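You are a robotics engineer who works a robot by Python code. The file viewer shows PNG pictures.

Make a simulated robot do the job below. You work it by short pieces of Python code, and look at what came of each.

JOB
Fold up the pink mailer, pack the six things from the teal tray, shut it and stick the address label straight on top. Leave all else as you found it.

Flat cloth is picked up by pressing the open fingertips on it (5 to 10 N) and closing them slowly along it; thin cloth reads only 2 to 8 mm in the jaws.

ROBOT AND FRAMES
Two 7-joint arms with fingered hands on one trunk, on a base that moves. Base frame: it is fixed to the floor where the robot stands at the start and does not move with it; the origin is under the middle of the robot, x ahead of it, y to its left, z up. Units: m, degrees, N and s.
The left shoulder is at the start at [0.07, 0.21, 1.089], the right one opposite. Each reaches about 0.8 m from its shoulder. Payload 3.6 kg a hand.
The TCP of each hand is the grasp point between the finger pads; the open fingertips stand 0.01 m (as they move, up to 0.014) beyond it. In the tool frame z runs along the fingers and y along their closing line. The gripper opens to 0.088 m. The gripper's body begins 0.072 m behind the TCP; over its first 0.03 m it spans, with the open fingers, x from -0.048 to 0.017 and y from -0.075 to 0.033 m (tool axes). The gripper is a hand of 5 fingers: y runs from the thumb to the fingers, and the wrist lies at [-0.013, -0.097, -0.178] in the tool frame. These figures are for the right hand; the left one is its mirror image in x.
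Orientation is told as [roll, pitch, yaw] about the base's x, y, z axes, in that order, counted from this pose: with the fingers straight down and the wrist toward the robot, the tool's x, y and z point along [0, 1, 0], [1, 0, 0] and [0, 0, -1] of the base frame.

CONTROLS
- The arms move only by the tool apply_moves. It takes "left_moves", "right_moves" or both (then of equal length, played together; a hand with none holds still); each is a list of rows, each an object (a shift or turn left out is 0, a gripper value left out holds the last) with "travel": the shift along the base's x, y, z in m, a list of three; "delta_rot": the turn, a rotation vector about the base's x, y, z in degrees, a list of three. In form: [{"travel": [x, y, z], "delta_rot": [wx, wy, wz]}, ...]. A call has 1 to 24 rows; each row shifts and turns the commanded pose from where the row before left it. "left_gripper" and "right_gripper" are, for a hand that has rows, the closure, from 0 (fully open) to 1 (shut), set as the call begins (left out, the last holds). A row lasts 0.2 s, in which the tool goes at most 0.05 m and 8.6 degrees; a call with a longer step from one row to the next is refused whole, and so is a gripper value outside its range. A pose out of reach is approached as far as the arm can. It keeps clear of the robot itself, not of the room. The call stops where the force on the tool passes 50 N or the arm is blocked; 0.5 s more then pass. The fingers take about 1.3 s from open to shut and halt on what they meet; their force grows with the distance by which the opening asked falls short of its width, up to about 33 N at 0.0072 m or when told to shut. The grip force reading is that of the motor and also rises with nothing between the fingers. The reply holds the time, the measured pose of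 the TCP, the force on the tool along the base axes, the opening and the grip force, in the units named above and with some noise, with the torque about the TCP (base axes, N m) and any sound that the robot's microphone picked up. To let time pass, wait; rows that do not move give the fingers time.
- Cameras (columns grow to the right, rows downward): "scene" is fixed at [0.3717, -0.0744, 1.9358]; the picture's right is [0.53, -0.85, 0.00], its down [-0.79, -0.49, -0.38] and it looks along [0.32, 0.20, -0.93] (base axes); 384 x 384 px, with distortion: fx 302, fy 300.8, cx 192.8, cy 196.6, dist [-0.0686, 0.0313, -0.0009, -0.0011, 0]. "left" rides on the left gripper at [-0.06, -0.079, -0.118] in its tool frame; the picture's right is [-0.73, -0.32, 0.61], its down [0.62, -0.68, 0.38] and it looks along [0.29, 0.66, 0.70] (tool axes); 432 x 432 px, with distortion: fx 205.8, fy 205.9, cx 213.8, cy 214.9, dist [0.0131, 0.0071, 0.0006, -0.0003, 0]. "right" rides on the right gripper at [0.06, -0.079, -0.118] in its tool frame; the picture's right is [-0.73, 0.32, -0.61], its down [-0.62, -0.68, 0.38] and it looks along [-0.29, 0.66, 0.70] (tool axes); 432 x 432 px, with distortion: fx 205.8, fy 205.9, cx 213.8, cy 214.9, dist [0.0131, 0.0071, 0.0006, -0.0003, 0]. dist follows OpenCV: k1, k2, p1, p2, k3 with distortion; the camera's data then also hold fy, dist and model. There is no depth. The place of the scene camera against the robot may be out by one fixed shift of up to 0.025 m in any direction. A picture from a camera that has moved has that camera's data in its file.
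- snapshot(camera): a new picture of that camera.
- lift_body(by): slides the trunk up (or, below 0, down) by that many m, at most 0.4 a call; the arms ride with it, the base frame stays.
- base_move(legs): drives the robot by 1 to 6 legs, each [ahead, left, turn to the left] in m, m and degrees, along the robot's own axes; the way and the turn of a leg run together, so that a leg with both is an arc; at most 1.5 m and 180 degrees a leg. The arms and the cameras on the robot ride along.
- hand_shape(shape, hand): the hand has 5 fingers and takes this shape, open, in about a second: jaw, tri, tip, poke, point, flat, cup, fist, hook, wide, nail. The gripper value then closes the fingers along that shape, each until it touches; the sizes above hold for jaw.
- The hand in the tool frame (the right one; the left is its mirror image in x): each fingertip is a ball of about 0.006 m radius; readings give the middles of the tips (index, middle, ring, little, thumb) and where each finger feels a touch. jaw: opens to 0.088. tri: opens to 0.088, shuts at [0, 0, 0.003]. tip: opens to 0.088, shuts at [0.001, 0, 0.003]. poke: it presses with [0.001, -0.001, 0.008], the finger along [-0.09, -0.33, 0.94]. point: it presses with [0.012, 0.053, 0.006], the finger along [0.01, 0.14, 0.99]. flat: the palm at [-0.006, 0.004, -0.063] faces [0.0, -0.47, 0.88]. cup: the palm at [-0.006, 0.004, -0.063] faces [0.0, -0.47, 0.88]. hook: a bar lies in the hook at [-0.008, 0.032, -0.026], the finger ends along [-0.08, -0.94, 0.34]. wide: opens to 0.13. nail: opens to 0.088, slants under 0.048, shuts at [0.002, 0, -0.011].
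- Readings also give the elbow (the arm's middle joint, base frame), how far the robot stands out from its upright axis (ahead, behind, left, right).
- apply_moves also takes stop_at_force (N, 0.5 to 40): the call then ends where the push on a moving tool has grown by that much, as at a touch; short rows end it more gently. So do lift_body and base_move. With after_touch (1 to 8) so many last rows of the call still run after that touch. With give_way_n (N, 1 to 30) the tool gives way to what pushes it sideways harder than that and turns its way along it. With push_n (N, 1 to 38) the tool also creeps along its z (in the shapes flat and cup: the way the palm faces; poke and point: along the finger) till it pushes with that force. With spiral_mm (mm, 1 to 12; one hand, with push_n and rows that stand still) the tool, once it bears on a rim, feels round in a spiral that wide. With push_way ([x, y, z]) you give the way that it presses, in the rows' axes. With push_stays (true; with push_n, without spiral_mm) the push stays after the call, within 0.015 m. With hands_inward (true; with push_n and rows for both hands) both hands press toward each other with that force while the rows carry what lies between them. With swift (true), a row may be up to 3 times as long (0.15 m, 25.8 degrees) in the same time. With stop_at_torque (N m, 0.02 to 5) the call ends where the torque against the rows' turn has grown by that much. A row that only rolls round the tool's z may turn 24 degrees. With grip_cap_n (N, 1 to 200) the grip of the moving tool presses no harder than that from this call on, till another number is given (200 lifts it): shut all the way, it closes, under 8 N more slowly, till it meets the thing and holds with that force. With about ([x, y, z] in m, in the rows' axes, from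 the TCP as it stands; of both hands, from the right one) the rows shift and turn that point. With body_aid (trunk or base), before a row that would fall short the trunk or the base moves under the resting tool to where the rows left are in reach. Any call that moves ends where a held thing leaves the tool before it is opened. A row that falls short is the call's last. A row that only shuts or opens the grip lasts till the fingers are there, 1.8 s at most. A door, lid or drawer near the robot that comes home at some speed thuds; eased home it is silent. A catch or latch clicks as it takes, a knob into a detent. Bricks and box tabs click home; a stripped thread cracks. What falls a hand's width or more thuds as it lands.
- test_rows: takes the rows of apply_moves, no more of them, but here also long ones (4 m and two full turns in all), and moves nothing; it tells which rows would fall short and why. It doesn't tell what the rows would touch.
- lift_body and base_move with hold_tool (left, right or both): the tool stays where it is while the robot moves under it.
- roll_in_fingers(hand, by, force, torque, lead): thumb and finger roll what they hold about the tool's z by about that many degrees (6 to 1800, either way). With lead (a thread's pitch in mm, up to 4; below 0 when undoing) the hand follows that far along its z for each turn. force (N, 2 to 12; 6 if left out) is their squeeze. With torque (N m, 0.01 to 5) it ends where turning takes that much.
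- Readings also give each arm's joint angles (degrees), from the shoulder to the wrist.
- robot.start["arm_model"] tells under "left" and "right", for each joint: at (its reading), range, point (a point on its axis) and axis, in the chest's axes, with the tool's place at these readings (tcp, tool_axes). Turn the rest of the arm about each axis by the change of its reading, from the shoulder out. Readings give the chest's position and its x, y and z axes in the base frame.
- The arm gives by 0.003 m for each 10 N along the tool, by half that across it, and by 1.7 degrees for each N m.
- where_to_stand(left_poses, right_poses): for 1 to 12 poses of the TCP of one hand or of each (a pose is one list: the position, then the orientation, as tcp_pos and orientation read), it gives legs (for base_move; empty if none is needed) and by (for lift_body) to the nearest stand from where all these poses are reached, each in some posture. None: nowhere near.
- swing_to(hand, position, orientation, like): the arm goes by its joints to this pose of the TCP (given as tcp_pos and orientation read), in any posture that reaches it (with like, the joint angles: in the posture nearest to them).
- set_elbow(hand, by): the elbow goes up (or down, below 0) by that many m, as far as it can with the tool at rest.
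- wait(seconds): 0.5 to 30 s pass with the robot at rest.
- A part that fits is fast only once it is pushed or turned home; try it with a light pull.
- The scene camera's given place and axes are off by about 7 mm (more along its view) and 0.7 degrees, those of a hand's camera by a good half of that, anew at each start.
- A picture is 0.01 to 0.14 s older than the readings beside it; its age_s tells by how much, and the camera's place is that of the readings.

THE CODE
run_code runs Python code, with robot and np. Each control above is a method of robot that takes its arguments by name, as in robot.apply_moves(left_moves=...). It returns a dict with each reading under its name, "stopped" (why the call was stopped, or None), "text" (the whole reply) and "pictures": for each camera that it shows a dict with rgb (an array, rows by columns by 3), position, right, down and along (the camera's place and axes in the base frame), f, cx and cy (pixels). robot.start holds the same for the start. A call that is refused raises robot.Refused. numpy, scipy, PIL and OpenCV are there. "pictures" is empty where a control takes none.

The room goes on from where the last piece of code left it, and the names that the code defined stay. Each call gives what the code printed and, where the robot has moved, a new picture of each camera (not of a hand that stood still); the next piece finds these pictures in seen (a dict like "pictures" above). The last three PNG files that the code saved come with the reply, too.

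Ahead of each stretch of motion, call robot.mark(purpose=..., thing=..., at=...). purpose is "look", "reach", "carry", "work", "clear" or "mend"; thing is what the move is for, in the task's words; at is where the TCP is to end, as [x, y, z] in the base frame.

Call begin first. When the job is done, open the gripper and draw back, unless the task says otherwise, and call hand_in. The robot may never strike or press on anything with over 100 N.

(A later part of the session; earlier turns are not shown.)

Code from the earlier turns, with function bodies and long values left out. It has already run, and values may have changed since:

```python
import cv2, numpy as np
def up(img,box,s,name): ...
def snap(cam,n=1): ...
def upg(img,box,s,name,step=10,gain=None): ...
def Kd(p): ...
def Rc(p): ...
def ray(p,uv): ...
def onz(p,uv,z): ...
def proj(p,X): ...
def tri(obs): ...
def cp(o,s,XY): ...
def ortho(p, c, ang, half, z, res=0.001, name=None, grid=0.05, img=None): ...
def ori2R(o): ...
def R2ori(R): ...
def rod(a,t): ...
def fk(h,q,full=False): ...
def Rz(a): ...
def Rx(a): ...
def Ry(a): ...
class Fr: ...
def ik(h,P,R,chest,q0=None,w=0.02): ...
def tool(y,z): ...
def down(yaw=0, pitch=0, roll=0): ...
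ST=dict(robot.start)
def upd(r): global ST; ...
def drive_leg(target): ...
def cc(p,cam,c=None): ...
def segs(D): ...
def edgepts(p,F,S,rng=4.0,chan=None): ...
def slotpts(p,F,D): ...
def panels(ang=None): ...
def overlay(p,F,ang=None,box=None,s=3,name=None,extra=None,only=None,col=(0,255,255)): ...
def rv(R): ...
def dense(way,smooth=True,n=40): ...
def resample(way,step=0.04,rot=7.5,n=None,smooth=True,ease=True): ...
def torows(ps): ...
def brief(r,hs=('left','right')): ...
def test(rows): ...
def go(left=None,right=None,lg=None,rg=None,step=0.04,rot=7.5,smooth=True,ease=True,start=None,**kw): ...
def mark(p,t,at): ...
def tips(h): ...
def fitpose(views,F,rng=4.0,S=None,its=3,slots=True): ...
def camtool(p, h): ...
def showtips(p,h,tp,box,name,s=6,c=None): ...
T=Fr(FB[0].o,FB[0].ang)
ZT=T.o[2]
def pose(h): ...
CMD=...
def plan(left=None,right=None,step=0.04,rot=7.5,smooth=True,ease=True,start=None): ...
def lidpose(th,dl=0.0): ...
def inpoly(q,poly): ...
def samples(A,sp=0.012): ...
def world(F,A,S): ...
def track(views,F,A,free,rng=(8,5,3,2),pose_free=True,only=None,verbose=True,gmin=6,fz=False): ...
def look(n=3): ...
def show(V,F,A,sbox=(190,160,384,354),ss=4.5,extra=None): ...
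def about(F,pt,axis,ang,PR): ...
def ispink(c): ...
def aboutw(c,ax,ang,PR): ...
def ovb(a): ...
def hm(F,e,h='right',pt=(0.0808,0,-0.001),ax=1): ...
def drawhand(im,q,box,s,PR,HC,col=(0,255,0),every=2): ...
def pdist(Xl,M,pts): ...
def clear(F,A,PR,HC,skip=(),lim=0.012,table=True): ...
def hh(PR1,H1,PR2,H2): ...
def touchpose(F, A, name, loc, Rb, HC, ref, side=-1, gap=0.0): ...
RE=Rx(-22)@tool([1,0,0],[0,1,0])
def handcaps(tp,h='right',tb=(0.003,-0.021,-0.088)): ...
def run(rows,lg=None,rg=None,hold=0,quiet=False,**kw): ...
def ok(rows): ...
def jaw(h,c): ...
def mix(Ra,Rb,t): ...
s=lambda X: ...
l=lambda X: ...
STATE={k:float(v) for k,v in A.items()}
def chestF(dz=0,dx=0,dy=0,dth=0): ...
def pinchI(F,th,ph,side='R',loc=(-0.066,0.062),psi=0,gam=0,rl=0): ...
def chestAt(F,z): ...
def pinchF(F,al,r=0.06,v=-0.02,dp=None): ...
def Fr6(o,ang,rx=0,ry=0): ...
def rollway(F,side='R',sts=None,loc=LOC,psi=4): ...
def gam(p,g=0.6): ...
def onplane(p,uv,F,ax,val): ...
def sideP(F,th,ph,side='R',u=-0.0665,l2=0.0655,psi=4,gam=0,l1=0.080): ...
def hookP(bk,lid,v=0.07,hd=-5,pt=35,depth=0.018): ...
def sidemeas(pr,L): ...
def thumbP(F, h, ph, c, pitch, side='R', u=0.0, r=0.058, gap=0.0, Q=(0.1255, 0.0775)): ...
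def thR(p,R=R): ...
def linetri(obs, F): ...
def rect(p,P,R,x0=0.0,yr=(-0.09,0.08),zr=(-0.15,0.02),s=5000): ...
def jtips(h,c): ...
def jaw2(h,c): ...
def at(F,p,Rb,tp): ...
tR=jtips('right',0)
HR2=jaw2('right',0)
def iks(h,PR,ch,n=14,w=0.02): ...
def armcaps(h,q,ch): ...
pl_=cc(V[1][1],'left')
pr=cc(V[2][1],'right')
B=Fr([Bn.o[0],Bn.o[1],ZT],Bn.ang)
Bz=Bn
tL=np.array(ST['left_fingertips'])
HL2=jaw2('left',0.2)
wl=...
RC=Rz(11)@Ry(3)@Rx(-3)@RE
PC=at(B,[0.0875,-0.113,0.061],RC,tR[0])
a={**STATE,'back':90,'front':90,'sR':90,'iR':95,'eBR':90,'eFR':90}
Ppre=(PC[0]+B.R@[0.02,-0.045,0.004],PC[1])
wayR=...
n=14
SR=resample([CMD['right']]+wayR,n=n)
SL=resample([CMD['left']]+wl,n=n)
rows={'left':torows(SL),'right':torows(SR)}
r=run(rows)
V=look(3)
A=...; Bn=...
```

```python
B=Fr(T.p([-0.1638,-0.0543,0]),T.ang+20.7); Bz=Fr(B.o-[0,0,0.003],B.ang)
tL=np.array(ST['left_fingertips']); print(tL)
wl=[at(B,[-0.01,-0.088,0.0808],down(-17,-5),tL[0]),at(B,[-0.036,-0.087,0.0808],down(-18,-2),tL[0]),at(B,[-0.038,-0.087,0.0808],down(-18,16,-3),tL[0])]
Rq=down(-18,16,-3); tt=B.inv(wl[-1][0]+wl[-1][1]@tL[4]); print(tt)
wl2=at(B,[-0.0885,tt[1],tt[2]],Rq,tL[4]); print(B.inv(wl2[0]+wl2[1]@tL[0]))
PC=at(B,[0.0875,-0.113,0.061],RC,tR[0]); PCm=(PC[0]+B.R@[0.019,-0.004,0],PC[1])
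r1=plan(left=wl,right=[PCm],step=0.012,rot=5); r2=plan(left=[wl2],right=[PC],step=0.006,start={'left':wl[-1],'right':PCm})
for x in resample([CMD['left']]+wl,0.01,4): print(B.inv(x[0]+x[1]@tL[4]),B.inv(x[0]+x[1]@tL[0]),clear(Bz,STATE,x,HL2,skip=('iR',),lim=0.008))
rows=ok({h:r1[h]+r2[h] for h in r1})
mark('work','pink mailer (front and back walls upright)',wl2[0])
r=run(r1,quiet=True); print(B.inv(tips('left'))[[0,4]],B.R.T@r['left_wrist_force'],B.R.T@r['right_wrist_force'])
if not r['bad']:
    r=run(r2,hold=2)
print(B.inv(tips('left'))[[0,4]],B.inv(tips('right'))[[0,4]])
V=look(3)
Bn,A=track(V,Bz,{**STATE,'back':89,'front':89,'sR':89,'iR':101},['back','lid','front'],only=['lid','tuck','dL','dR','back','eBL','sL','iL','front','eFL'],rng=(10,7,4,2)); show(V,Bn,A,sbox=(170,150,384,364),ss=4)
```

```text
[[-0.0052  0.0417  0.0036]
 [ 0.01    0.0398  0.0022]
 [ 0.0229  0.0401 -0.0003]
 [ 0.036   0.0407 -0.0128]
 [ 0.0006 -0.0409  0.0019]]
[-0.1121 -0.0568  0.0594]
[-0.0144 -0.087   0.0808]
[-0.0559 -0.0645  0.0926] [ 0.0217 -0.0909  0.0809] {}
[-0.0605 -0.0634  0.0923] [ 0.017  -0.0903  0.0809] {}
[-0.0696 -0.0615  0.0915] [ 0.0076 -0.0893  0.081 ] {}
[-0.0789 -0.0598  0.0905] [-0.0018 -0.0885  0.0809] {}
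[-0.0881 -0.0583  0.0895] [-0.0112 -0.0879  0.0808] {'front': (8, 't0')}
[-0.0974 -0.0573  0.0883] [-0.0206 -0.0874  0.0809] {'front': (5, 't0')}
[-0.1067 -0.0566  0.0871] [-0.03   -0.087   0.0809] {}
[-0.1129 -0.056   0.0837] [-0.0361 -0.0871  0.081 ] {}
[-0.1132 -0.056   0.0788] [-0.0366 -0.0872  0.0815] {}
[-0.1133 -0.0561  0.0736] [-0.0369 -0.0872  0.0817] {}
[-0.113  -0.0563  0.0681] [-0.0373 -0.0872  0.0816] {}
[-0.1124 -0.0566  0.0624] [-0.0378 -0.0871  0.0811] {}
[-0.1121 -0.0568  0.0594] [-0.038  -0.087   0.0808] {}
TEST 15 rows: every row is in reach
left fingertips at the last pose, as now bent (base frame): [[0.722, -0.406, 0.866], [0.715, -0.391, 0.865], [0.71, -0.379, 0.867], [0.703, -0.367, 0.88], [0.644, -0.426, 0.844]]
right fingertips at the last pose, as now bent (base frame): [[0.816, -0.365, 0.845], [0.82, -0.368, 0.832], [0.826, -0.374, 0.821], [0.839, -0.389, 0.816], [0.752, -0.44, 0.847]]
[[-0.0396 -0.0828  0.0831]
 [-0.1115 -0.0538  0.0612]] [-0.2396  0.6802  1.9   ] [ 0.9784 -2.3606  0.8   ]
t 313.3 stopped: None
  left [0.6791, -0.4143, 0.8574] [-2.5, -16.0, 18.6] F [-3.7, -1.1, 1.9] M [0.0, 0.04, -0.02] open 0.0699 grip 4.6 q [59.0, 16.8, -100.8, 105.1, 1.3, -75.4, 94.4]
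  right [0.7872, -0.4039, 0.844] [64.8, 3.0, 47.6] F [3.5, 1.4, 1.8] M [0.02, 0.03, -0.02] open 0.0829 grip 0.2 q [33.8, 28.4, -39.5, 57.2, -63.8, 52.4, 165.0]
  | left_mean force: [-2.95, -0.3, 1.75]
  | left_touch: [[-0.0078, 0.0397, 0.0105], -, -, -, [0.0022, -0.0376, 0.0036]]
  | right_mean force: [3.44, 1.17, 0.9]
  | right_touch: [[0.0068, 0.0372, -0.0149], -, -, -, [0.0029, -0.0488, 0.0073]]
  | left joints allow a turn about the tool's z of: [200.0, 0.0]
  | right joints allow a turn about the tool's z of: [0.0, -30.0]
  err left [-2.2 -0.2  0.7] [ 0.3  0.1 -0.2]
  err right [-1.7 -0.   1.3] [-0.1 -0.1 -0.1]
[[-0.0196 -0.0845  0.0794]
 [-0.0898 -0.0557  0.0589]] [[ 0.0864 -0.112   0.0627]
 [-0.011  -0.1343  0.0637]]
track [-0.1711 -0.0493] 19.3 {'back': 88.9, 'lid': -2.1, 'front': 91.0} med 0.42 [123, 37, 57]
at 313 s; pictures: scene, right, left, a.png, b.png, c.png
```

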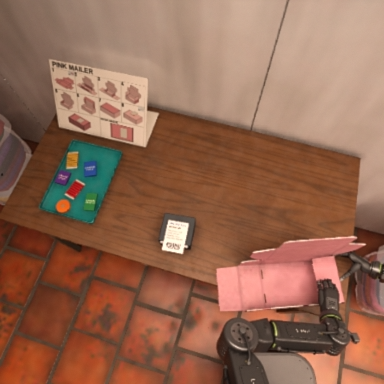

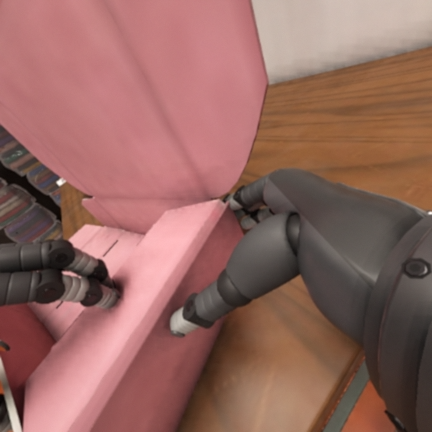

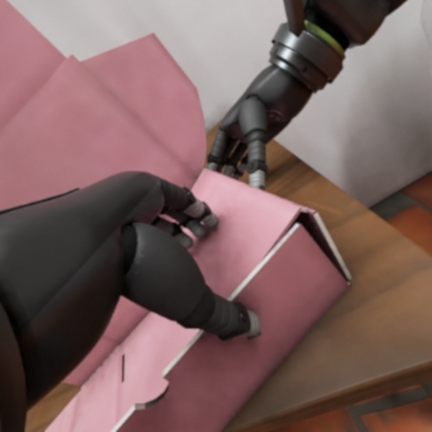

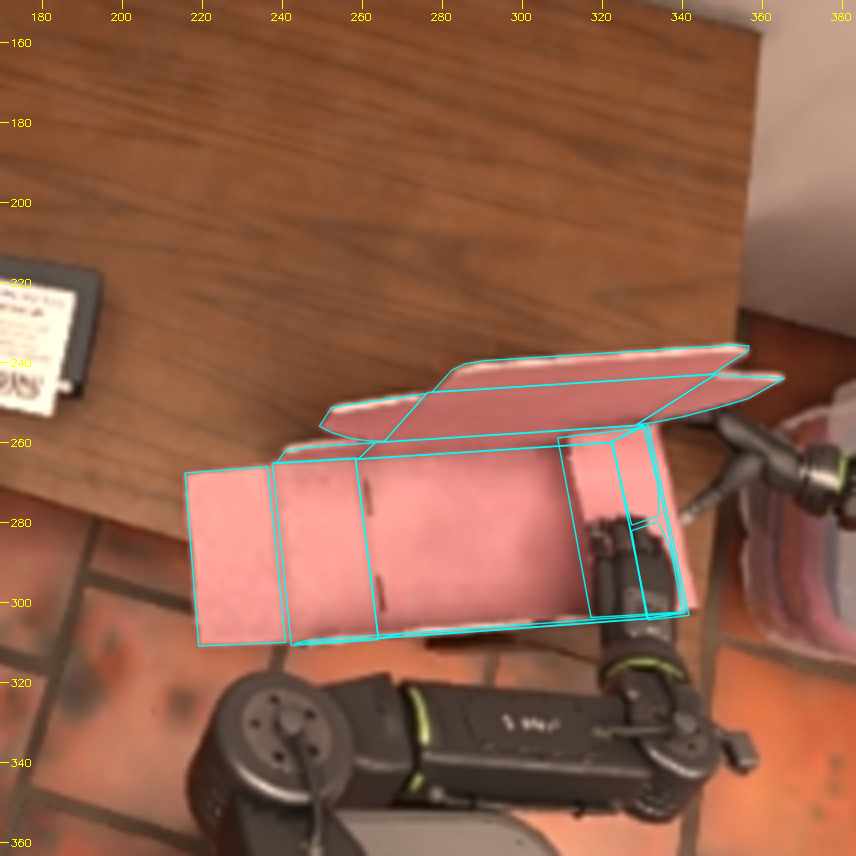

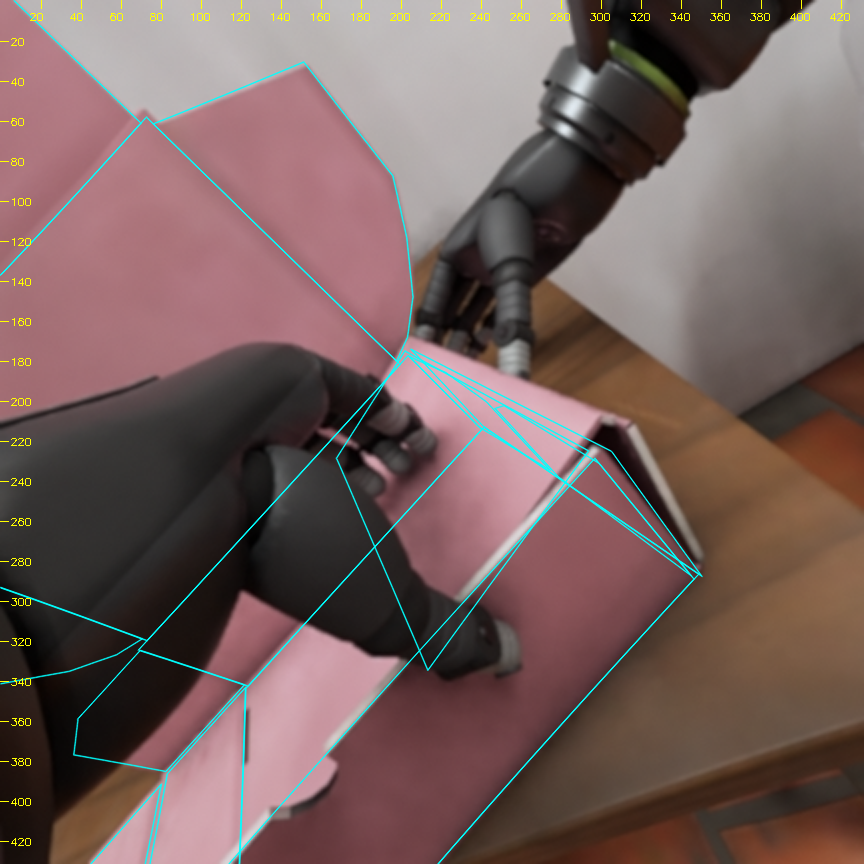

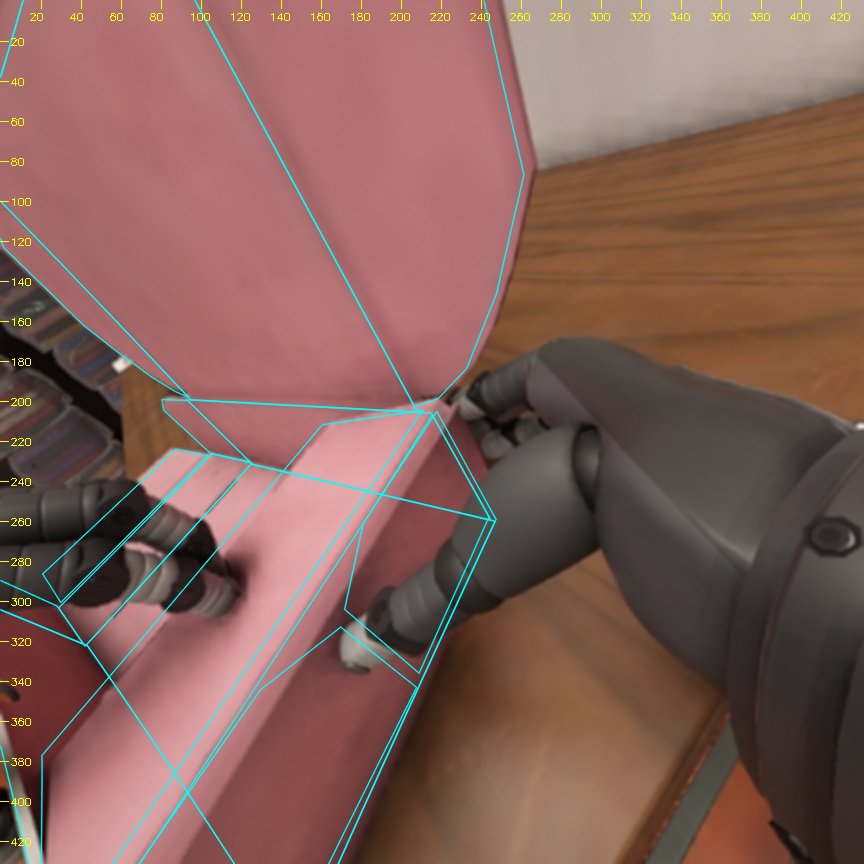

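```python
tL=np.array(ST['left_fingertips']); print(tL)
HL2=jaw2('left',0.2); mth=np.isin(HL2[2],['t0','t','tm','tb'])
def front_gap(PR):
    X=B.inv(PR[0]+HL2[0][mth]@PR[1].T); rr=HL2[1][mth]; dz=np.clip(X[:,2]-0.076,0,None); ok_=dz<rr
    return (X[ok_,0]+np.sqrt(rr[ok_]**2-dz[ok_]**2)).max()
g0=front_gap(CMD['left']); print(g0,B.inv(CMD['left'][0]+CMD['left'][1]@tL[0]))
def rollL(v,h,pt,rl,hd=-18,ease_=0.0):
    PR=at(B,[-0.015,v,h],down(hd,pt,rl),tL[0]); d=g0-ease_-front_gap(PR); return (PR[0]+B.R@[d,0,0],PR[1])
WL=[rollL(-0.082,0.072,14,-5,ease_=0.0005),rollL(-0.082,0.061,12,-9,ease_=0.001),rollL(-0.087,0.050,9,-13,ease_=0.001),rollL(-0.092,0.044,7,-15,ease_=0.001),rollL(-0.101,0.038,5,-16,ease_=0.001),rollL(-0.113,0.035,4,-17,ease_=0.001)]
for x,ph in zip(WL,(108,122,138,147,162,180)): print(B.inv(x[0]+tL@x[1].T)[[0,2,4]].round(3).tolist(),clear(Bz,{**STATE,'front':90,'back':90,'sR':90,'iR':ph},x,HL2,lim=0.006),hh(x,HL2,CMD['right'],HR2))
ok(plan(left=WL,step=0.02))
rows=plan(left=WL[:4],step=0.006,rot=3)
mark('work','pink mailer (right inner wall down)',WL[-1][0])
r=run(rows,hold=2,stop_at_force=14); brief(r,('right',))
print('F in box axes L',B.R.T@r['left_wrist_force'],'R',B.R.T@r['right_wrist_force'],B.inv(tips('left'))[[0,4]],B.inv(tips('right'))[[0,4]])
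V=look(3); overlay(gam(V[1][1],0.7),None,s=2,name='a.png'); overlay(gam(V[2][1],0.7),None,s=2,name='b.png')
```

```text
[[-0.0047  0.0377  0.0046]
 [ 0.009   0.0379  0.0029]
 [ 0.024   0.0349 -0.0003]
 [ 0.036   0.0357 -0.0119]
 [ 0.0005 -0.0407  0.0031]]
-0.08238031880273013 [-0.0177 -0.0855  0.0787]
[[-0.018, -0.082, 0.072], [-0.012, -0.053, 0.074], [-0.089, -0.053, 0.054]] {'front': (1, 't0'), 'iR': (0, 'f0')} (40, 'f0', 't0')
[[-0.018, -0.082, 0.061], [-0.011, -0.053, 0.061], [-0.089, -0.053, 0.045]] {'front': (1, 't0'), 'iR': (0, 'f0')} (38, 'f0', 't0')
[[-0.018, -0.087, 0.05], [-0.012, -0.059, 0.048], [-0.091, -0.058, 0.038]] {'front': (1, 'tm'), 'iR': (0, 'f0')} (34, 'f0', 't0')
[[-0.02, -0.092, 0.044], [-0.013, -0.064, 0.041], [-0.092, -0.063, 0.035]] {'front': (1, 'tm'), 'iR': (-1, 'f0')} (31, 'f0', 't0')
[[-0.022, -0.101, 0.038], [-0.015, -0.073, 0.035], [-0.094, -0.072, 0.031]] {'front': (1, 'tb'), 'iR': (-1, 'f0')} (22, 'f0m', 't0')
[[-0.024, -0.113, 0.035], [-0.017, -0.085, 0.031], [-0.097, -0.084, 0.029]] {'front': (1, 'tb'), 'eFR': (4, 'f0'), 'sR': (5, 'f0'), 'iR': (-1, 'f0')} (11, 'f0m', 't0')
TEST 5 rows: every row is in reach
left fingertips at the last pose, as now bent (base frame): [[0.729, -0.432, 0.82], [0.725, -0.418, 0.817], [0.718, -0.406, 0.816], [0.713, -0.391, 0.823], [0.653, -0.452, 0.814]]
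t 315.4 stopped: None
  left [0.6804, -0.4181, 0.8278] [-14.7, -7.2, 19.3] F [-2.7, 1.0, 2.9] M [0.02, -0.1, 0.09] open 0.0662 grip 0.6 q [57.3, 20.4, -98.5, 100.6, 9.3, -58.6, 96.6]
  | left_mean force: [-2.53, 1.34, 3.01]
  | left_touch: [[-0.0079, 0.0429, 0.0089], -, -, -, [-0.0001, -0.0325, -0.0361]]
  | right_mean force: [2.93, -0.03, 0.31]
  | right_touch: [[0.0064, 0.0376, -0.0086], -, -, -, -]
  | left joints allow a turn about the tool's z of: [350.0, -30.0]
  err left [-1.3  3.   2.3] [ 0.2 -0.3  0.3]
t 315.4 stopped: None
  right [0.7867, -0.4039, 0.8438] [64.8, 3.0, 47.6] F [3.1, 0.2, 0.0] M [-0.01, 0.03, -0.05] open 0.0825 grip 0.0 q [33.6, 28.6, -39.5, 57.6, -63.9, 52.2, 165.3]
  | left_mean force: [-2.53, 1.34, 3.01]
  | left_touch: [[-0.0079, 0.0429, 0.0089], -, -, -, [-0.0001, -0.0325, -0.0361]]
  | right_mean force: [2.93, -0.03, 0.31]
  | right_touch: [[0.0064, 0.0376, -0.0086], -, -, -, -]
  | left joints allow a turn about the tool's z of: [350.0, -30.0]
F in box axes L [-1.5584  2.421   2.9   ] R [ 2.5989 -1.7017  0.    ] [[-0.018  -0.0884  0.0481]
 [-0.0946 -0.0596  0.0375]] [[ 0.0844 -0.1117  0.0617]
 [-0.0114 -0.134   0.0637]]
at 315 s; pictures: scene, left, a.png, b.png
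```

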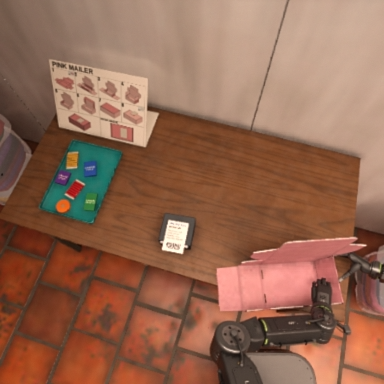

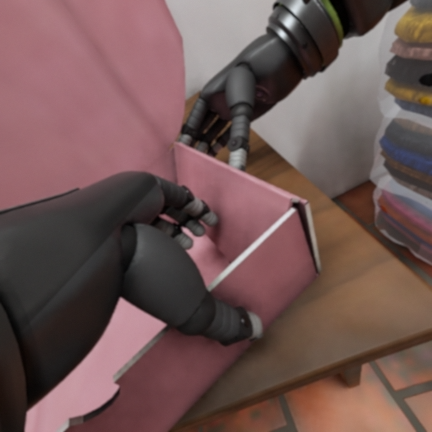

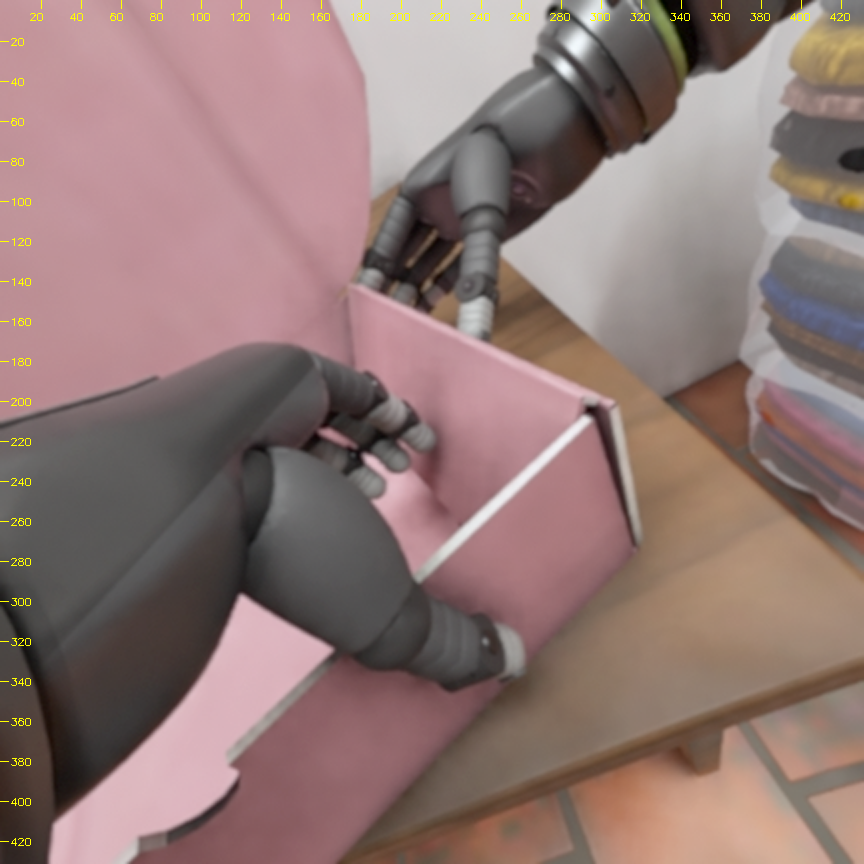

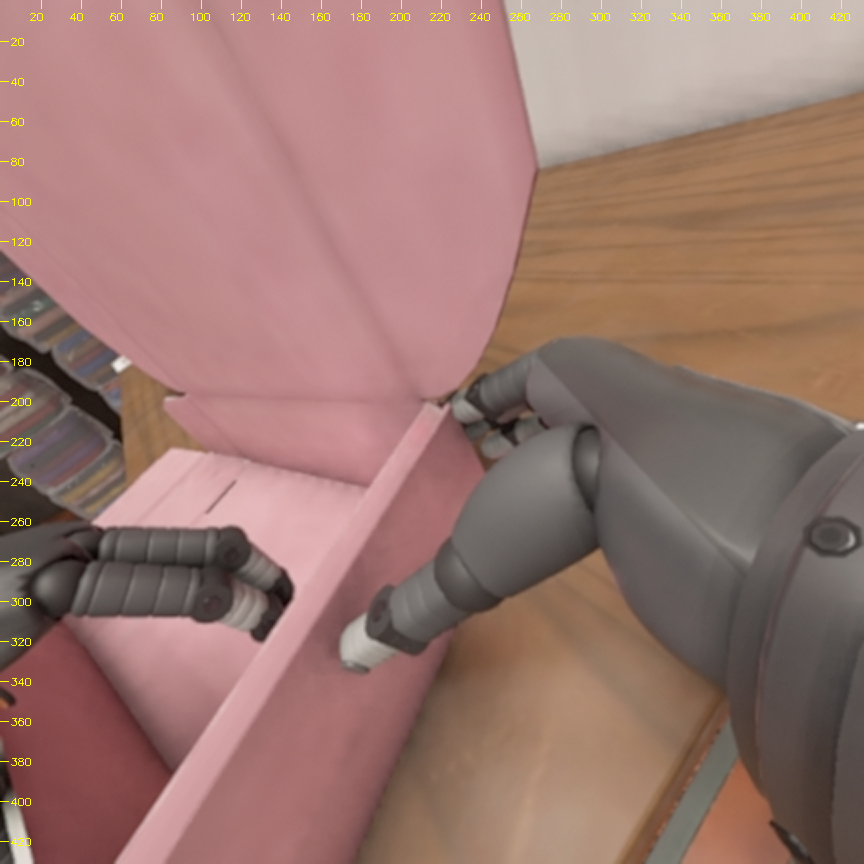

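```python
rows=ok(plan(left=WL[4:]+[rollL(-0.118,0.033,4,-17,ease_=0.001)],step=0.005,rot=3))
r=run(rows,hold=2,stop_at_force=14); brief(r,('right',)); print(r['text'][-400:])
print('F in box axes L',B.R.T@r['left_wrist_force'],'R',B.R.T@r['right_wrist_force'],B.inv(tips('left'))[[0,4]],B.inv(tips('right'))[[0,4]])
V=look(3); overlay(gam(V[1][1],0.7),None,s=2,name='a.png'); overlay(gam(V[2][1],0.7),None,s=2,name='b.png')
```

```text
TEST 7 rows: every row is in reach
left fingertips at the last pose, as now bent (base frame): [[0.732, -0.436, 0.82], [0.728, -0.423, 0.816], [0.719, -0.411, 0.814], [0.714, -0.396, 0.821], [0.653, -0.458, 0.813]]
t 317.4 stopped: None
  left [0.6937, -0.4401, 0.8198] [-16.6, -4.2, 19.5] F [-7.5, 3.6, 4.9] M [0.06, -0.17, 0.17] open 0.0658 grip 0.3 q [56.5, 15.9, -97.4, 95.4, 13.1, -57.1, 95.6]
  | left_mean force: [-7.44, 3.27, 4.73]
  | left_touch: [[-0.0058, 0.0409, 0.009], -, -, -, [0.001, -0.0306, -0.0443]]
  | right_mean force: [6.42, -1.7, -0.61]
  | right_touch: [[0.0064, 0.0399, -0.0104], -, -, -, [0.0011, -0.0497, 0.004]]
  | left joints allow a turn about the tool's z of: [150.0, -130.0]
  err left [-1.2  3.3  2.1] [ 0.5 -0.1  0.6]
t 317.4 stopped: None
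  right [0.7879, -0.4037, 0.8457] [64.8, 3.1, 47.8] F [5.9, -1.3, -0.1] M [0.0, 0.07, 0.08] open 0.0826 grip 0.1 q [34.0, 28.5, -39.5, 57.0, -63.8, 52.7, 165.1]
  | left_mean force: [-7.44, 3.27, 4.73]
  | left_touch: [[-0.0058, 0.0409, 0.009], -, -, -, [0.001, -0.0306, -0.0443]]
  | right_mean force: [6.42, -1.7, -0.61]
  | right_touch: [[0.0064, 0.0399, -0.0104], -, -, -, [0.0011, -0.0497, 0.004]]
  | left joints allow a turn about the tool's z of: [150.0, -130.0]
, -39.5, 57.0, -63.8, 52.7, 165.1]
right_elbow: [0.6359, -0.7661, 1.0094]
left joints allow a turn about the tool's z of: [150.0, -130.0]
trunk travel left (down, up): [-0.763, 0.177]
robot x, y, heading: [0.2488, -0.6006, 31.2]
stands out: [0.635, 0.267, 0.326, 0.415]
chest position: [0.2509, -0.5994, 1.2266]
chest axes: [[0.8546, 0.5192, -0.0026], [-0.5192, 0.8546, 0.0004], [0.0024, 0.001, 1.0]]
F in box axes L [-3.8351  7.3825  4.9   ] R [ 3.937  -4.5826 -0.1   ] [[-0.0232 -0.1124  0.0363]
 [-0.0998 -0.0854  0.0305]] [[ 0.0893 -0.112   0.0616]
 [-0.0094 -0.135   0.0622]]
at 317 s; pictures: scene, left, a.png, b.png
```

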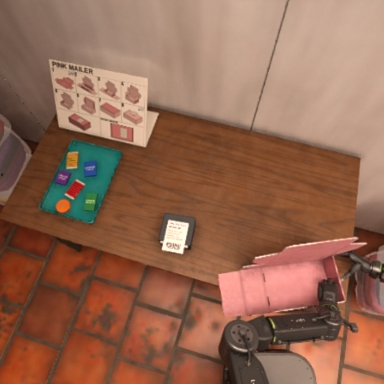

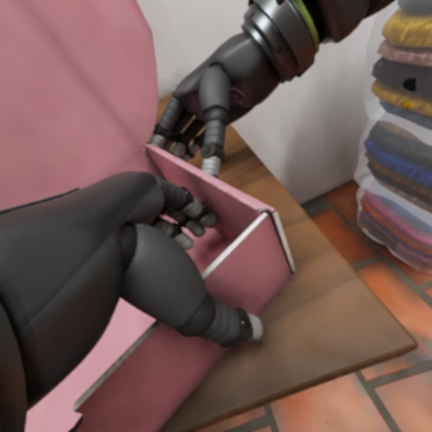

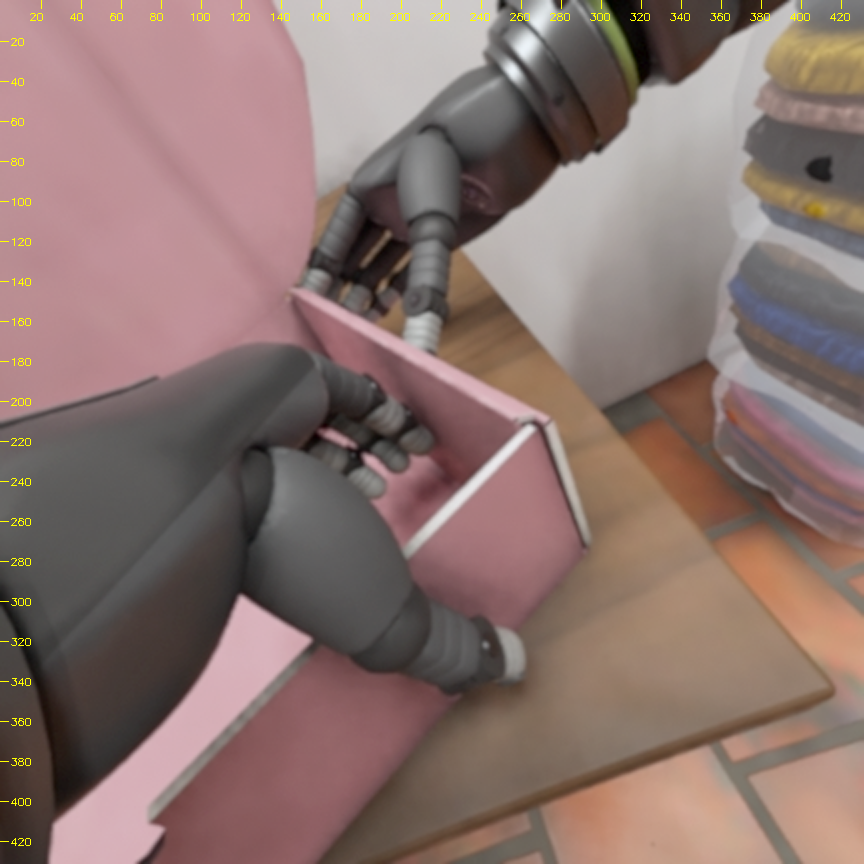

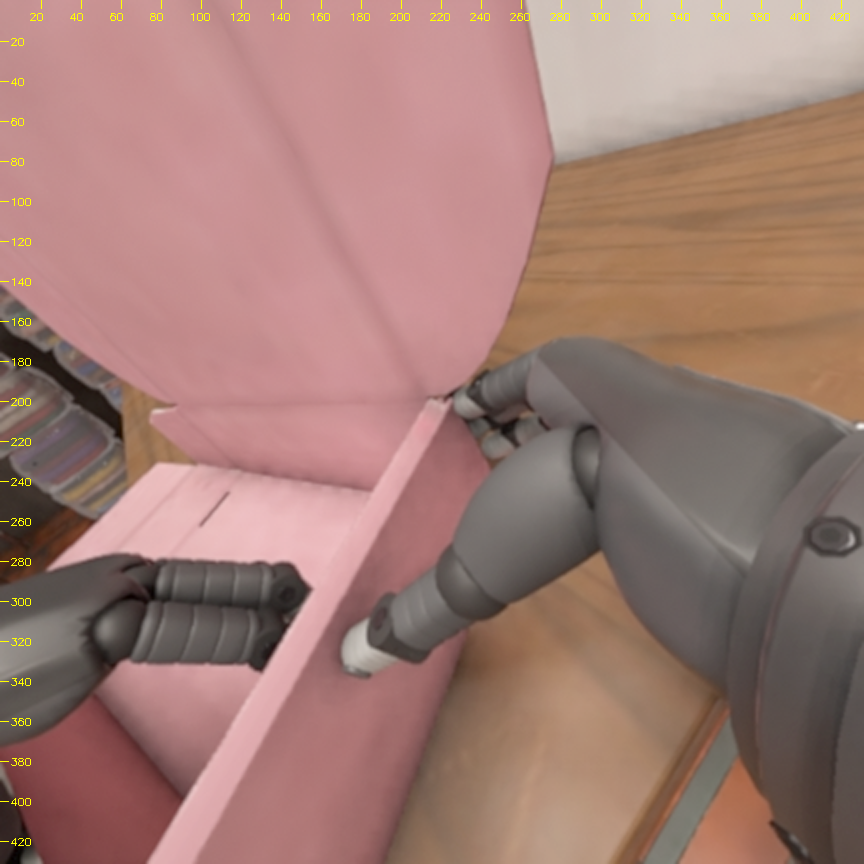

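```python
print([l for l in r['text'].split('\n') if 'ound' in l or 'click' in l], [k for k in r if 'ound' in k])
V=look(5)
A0={**STATE,'back':89,'front':90,'sR':90,'iR':175,'eFR':90,'eBR':90}
Bn,A=track(V,Fr(T.p([-0.17,-0.056,-0.003]),T.ang+25),A0,['back','lid','front'],only=['lid','tuck','dL','dR','back','eBL','sL','iL','front','eFL'],rng=(12,8,4,2)); show(V,Bn,A,sbox=(170,150,384,364),ss=4)
pl_=cc(V[1][1],'left'); pr=cc(V[2][1],'right')
overlay(gam(pl_,0.7),None,box=(130,130,310,310),s=5.5,name='c.png')
print(Bn.inv(tips('left'))[[0,4]],Bn.inv(tips('right'))[[0,4]])
```

```text
[] []
track [-0.1702 -0.0598] 23.1 {'back': 91.9, 'lid': -4.9, 'front': 88.6} med 0.43 [119, 12, 57]
[[-0.0199 -0.1088  0.0393]
 [-0.0952 -0.0787  0.0335]] [[ 0.0926 -0.1131  0.0646]
 [-0.007  -0.1319  0.0652]]
at 317 s; pictures: a.png, b.png, c.png
```

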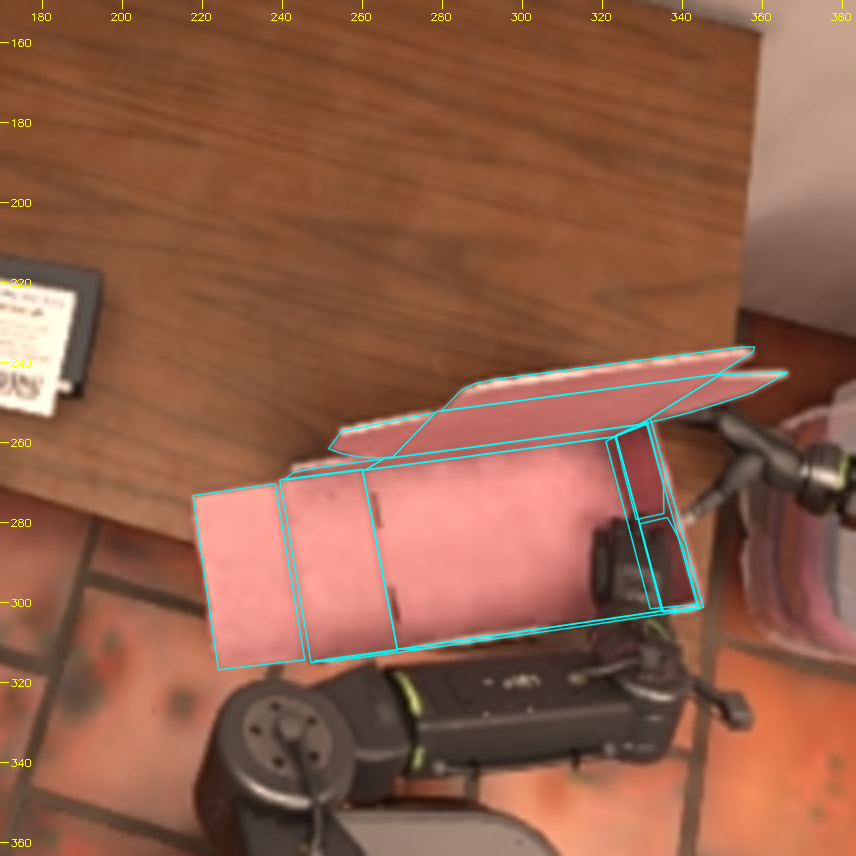

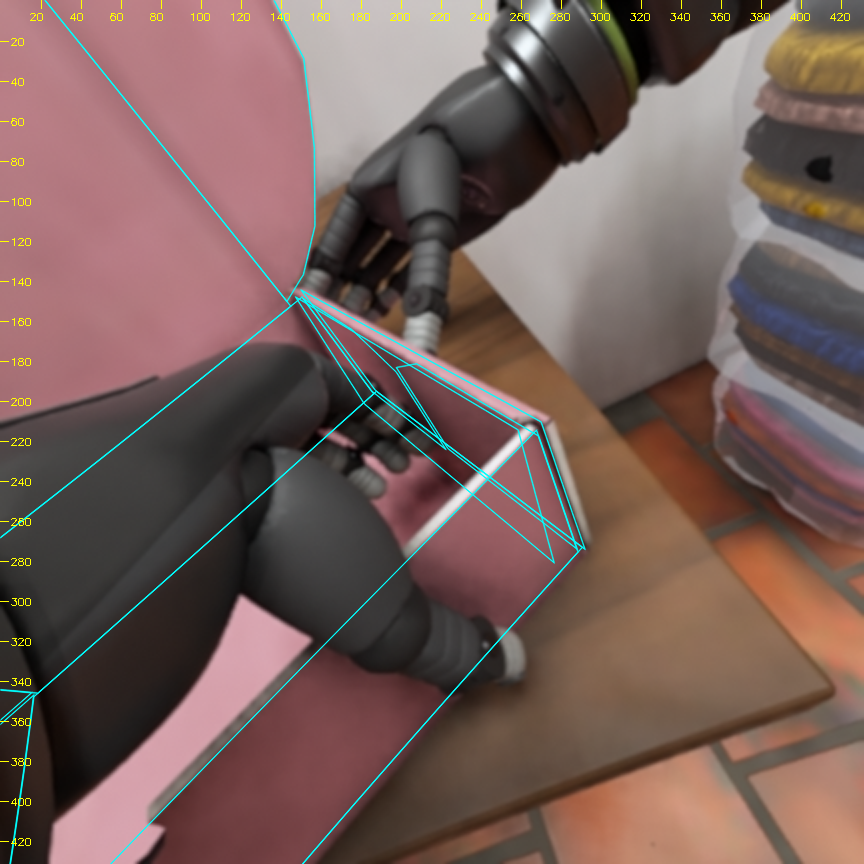

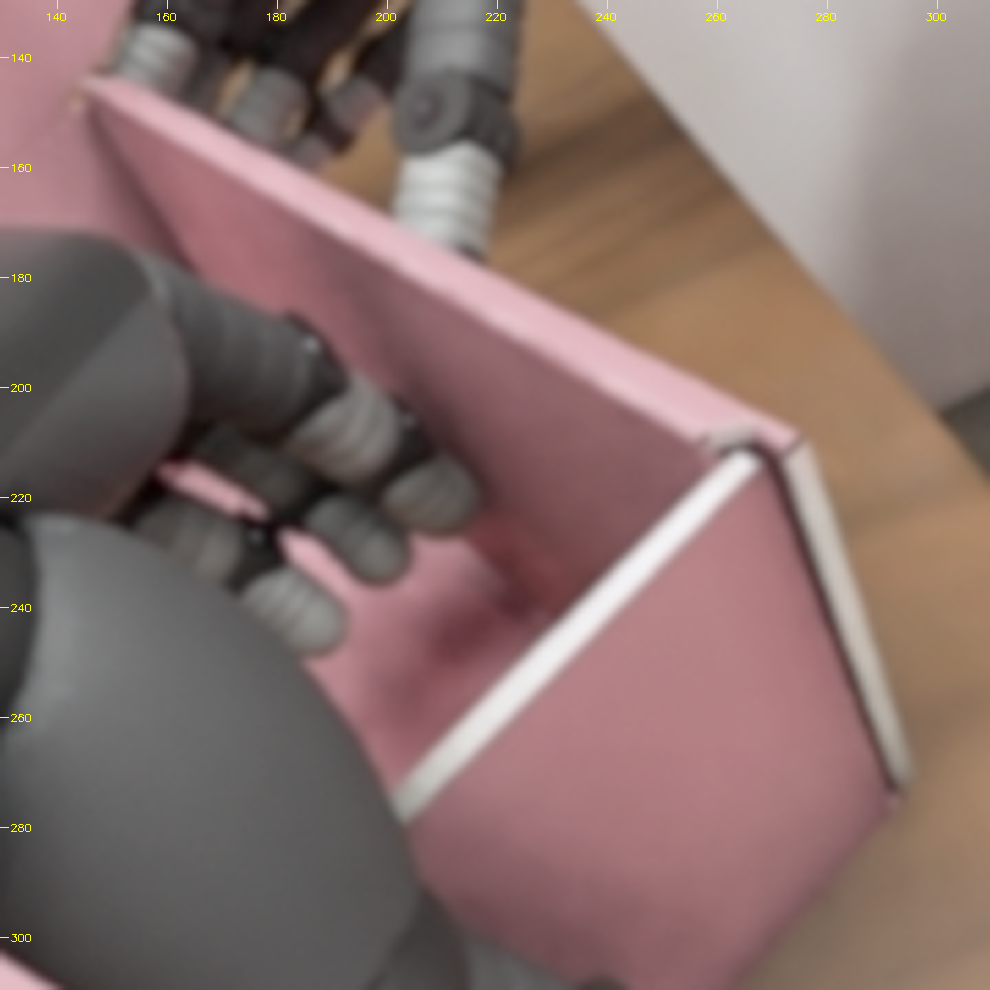

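```python
B=Fr(T.p([-0.1695,-0.059,0]),T.ang+23.2); Bz=Fr(B.o-[0,0,0.003],B.ang)
P,R=CMD['left']
rows=ok(plan(left=[(P+B.R@[0.0,-0.006,-0.001],R)],right=[(CMD['right'][0]+B.R@[0.001,0.001,0],CMD['right'][1])],step=0.002,ease=False))
r=run(rows,hold=2,stop_at_force=14)
print('F in box axes L',B.R.T@r['left_wrist_force'],'R',B.R.T@r['right_wrist_force'],B.inv(tips('left'))[[0,4]],B.inv(tips('right'))[[0,4]])
V=look(3); overlay(gam(V[1][1],0.7),None,box=(130,130,310,310),s=5.5,name='c.png')
```

```text
TEST 4 rows: every row is in reach
left fingertips at the last pose, as now bent (base frame): [[0.735, -0.439, 0.818], [0.732, -0.428, 0.815], [0.723, -0.416, 0.813], [0.718, -0.401, 0.82], [0.657, -0.462, 0.812]]
right fingertips at the last pose, as now bent (base frame): [[0.817, -0.362, 0.845], [0.82, -0.366, 0.832], [0.826, -0.373, 0.821], [0.839, -0.388, 0.816], [0.751, -0.44, 0.846]]
t 319.2 stopped: None
  left [0.6973, -0.4452, 0.8183] [-16.4, -4.4, 19.6] F [-9.8, 4.4, 6.7] M [0.05, -0.23, 0.33] open 0.0658 grip 0.8 q [56.3, 15.0, -97.2, 94.3, 12.9, -57.2, 95.6]
  right [0.7898, -0.4053, 0.8454] [64.8, 3.1, 48.2] F [8.3, -4.8, -1.0] M [0.01, 0.03, 0.41] open 0.0823 grip 0.1 q [34.6, 28.1, -39.6, 55.9, -63.7, 53.4, 164.5]
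  | left_mean force: [-10.42, 5.03, 6.19]
  | left_touch: [[-0.0046, 0.0405, 0.0085], -, -, -, [0.0013, -0.0311, -0.0451]]
  | right_mean force: [8.42, -4.61, -0.97]
  | right_touch: [[0.0071, 0.0405, -0.0107], -, -, -, [0.0012, -0.053, 0.0046]]
  | left joints allow a turn about the tool's z of: [150.0, -120.0]
  | right joints allow a turn about the tool's z of: [0.0, -30.0]
  err left [-1.3  3.5  2.8] [ 0.7 -0.3  0.8]
  err right [ 0.6 -1.6  0.6] [-0.2 -0.2  0.5]
F in box axes L [-4.7787  9.621   6.7   ] R [ 3.3658 -8.9778 -1.    ] [[-0.0207 -0.1147  0.0355]
 [-0.0963 -0.0849  0.03  ]] [[ 0.0922 -0.1147  0.0615]
 [-0.0093 -0.1351  0.0627]]
at 319 s; pictures: scene, left, c.png
```

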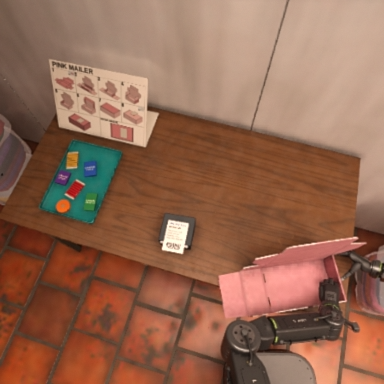

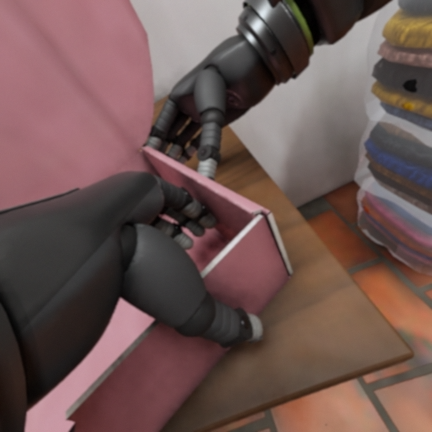

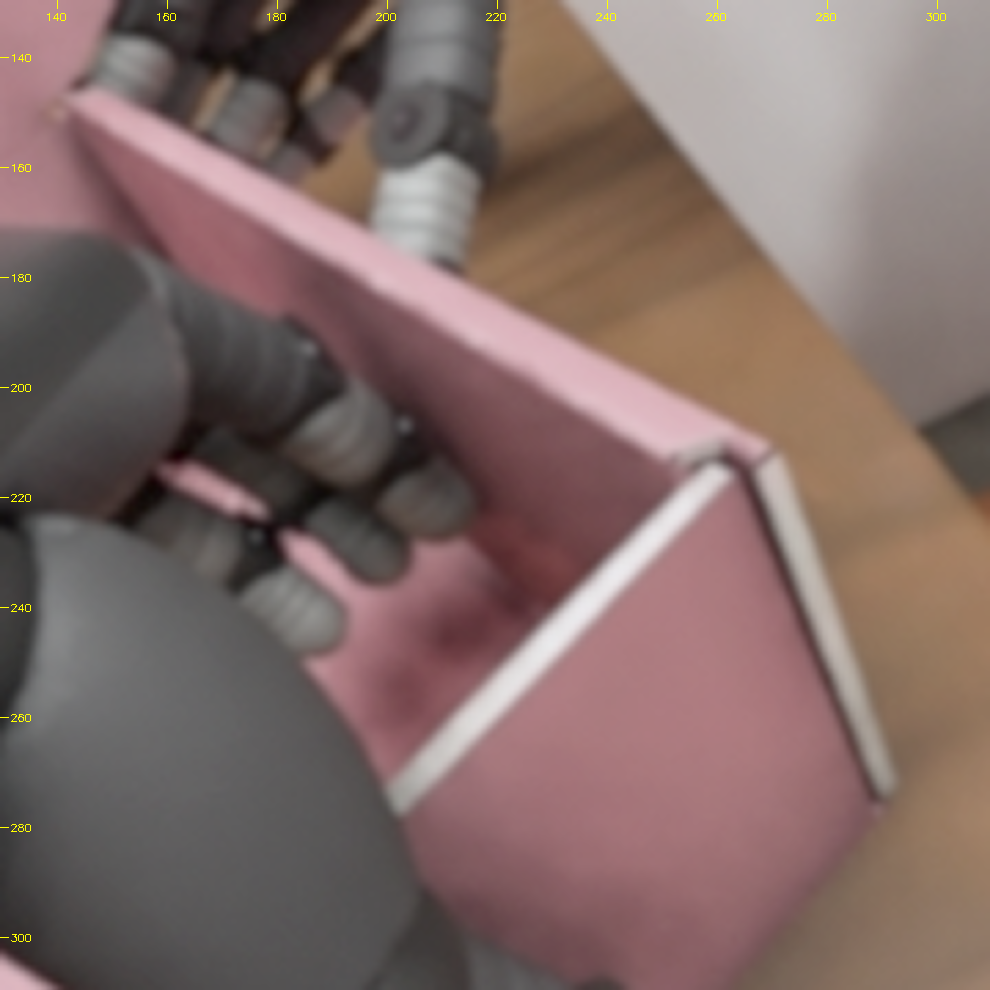

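```python
P,R=CMD['left']; PLpush=(P.copy(),R)
rows=ok(plan(left=[(P+B.R@[-0.001,0.014,0.002],R)],step=0.005,ease=False))
r=run(rows,hold=2); brief(r,('right',))
print('F in box axes L',B.R.T@r['left_mean force'],'R',B.R.T@r['right_mean force'],B.inv(tips('left'))[[0,4]],B.inv(tips('right'))[[0,4]])
V=look(3); overlay(gam(V[1][1],0.7),None,box=(130,130,310,310),s=5.5,name='c.png')
```

```text
TEST 3 rows: every row is in reach
left fingertips at the last pose, as now bent (base frame): [[0.724, -0.429, 0.82], [0.723, -0.418, 0.817], [0.713, -0.406, 0.815], [0.709, -0.391, 0.822], [0.648, -0.452, 0.814]]
t 320.9 stopped: None
  left [0.6898, -0.4378, 0.8189] [-16.4, -4.0, 19.2] F [-1.3, 1.3, 1.0] M [0.05, 0.0, 0.12] open 0.0659 grip 0.9 q [56.9, 16.9, -98.1, 96.4, 13.3, -56.9, 96.0]
  | left_mean force: [-1.42, 1.55, 1.04]
  | left_touch: [[-0.0072, 0.0414, 0.0091], -, -, -, [0.0014, -0.029, -0.0456]]
  | right_mean force: [1.26, -1.82, -1.01]
  | right_touch: [[0.0068, 0.0397, -0.0099], -, -, -, [0.0046, -0.0486, 0.0061]]
  | left joints allow a turn about the tool's z of: [160.0, -130.0]
  err left [0.6 0.4 1.2] [0.5 0.1 0.4]
t 320.9 stopped: None
  right [0.788, -0.403, 0.8438] [64.8, 2.9, 47.8] F [1.5, -1.7, -0.7] M [0.01, -0.02, 0.09] open 0.0862 grip 0.1 q [34.1, 28.1, -39.6, 56.7, -63.8, 52.6, 164.7]
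  | left_mean force: [-1.42, 1.55, 1.04]
  | left_touch: [[-0.0072, 0.0414, 0.0091], -, -, -, [0.0014, -0.029, -0.0456]]
  | right_mean force: [1.26, -1.82, -1.01]
  | right_touch: [[0.0068, 0.0397, -0.0099], -, -, -, [0.0046, -0.0486, 0.0061]]
  | left joints allow a turn about the tool's z of: [160.0, -130.0]
F in box axes L [-0.1132  2.0991  1.04  ] R [-0.1819 -2.2061 -1.01  ] [[-0.0221 -0.1055  0.0371]
 [-0.0959 -0.075   0.0313]] [[ 0.0923 -0.1106  0.0617]
 [-0.0066 -0.1268  0.0657]]
at 321 s; pictures: scene, right, left, c.png
```

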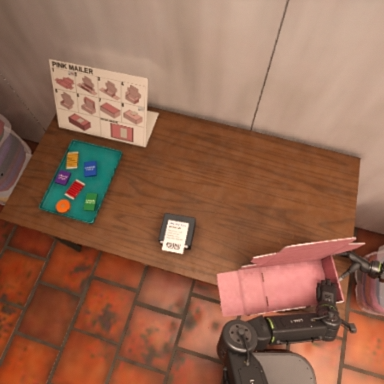

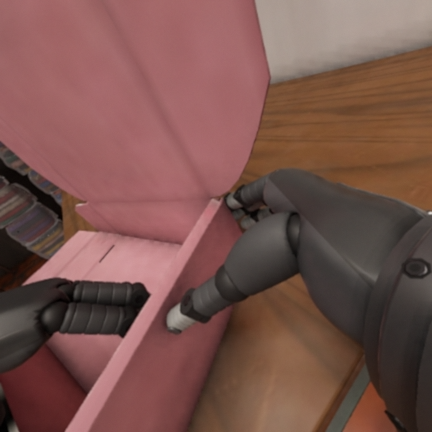

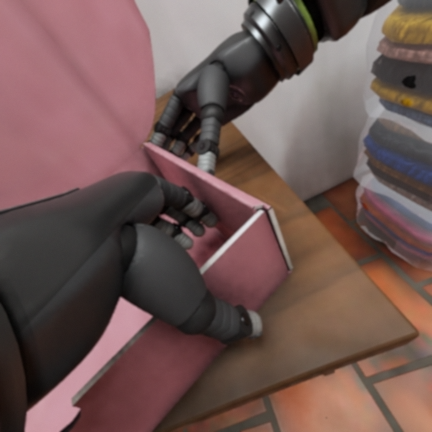

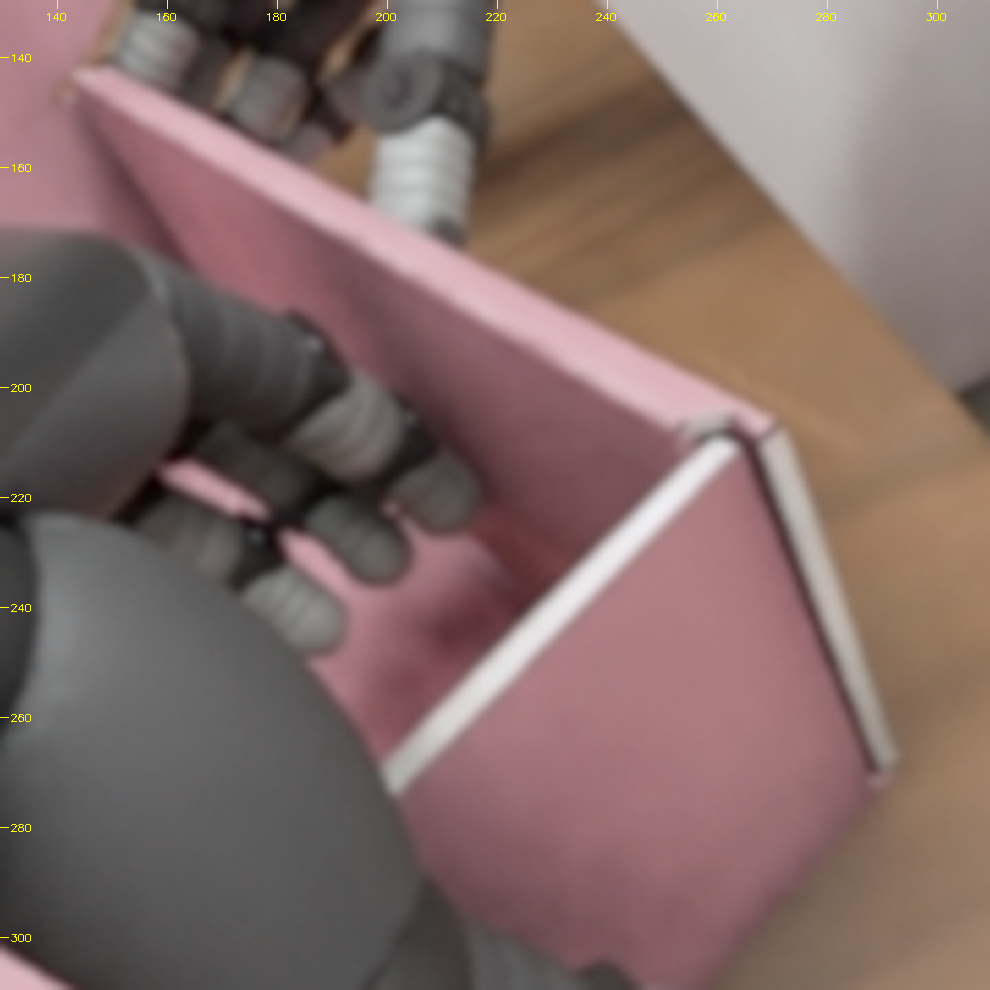

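```python
V=look(5)
STATE.update(back=89,front=89,sR=90,iR=179,eFR=90,eBR=90,lid=-1)
Bn,A=track(V,Fr(T.p([-0.171,-0.054,-0.003]),T.ang+23),STATE,['back','lid','front'],only=['lid','tuck','dL','dR','back','eBL','sL','iL','front','eFL'],rng=(10,7,4,2)); show(V,Bn,A,sbox=(170,150,384,364),ss=4)
pl_=cc(V[1][1],'left'); pr=cc(V[2][1],'right')
print(Bn.inv(tips('left'))[[0,4]],Bn.inv(tips('right'))[[0,4]],ST['right_fingertips'])
overlay(gam(pr,0.7),None,box=(40,180,260,432),s=4,name='a.png')
```

```text
track [-0.1716 -0.0548] 22.9 {'back': 89.2, 'lid': -1.3, 'front': 89.5} med 0.6 [125, 11, 64]
[[-0.0213 -0.1103  0.0401]
 [-0.0953 -0.0802  0.0343]] [[ 0.0932 -0.1148  0.0647]
 [-0.0057 -0.1315  0.0687]] [[0.0049, 0.0512, 0.0018], [-0.0085, 0.0495, 0.0031], [-0.0232, 0.0496, 0.0007], [-0.0363, 0.0479, -0.016], [0.0034, -0.0491, 0.0014]]
at 321 s; pictures: b.png, c.png, a.png
```

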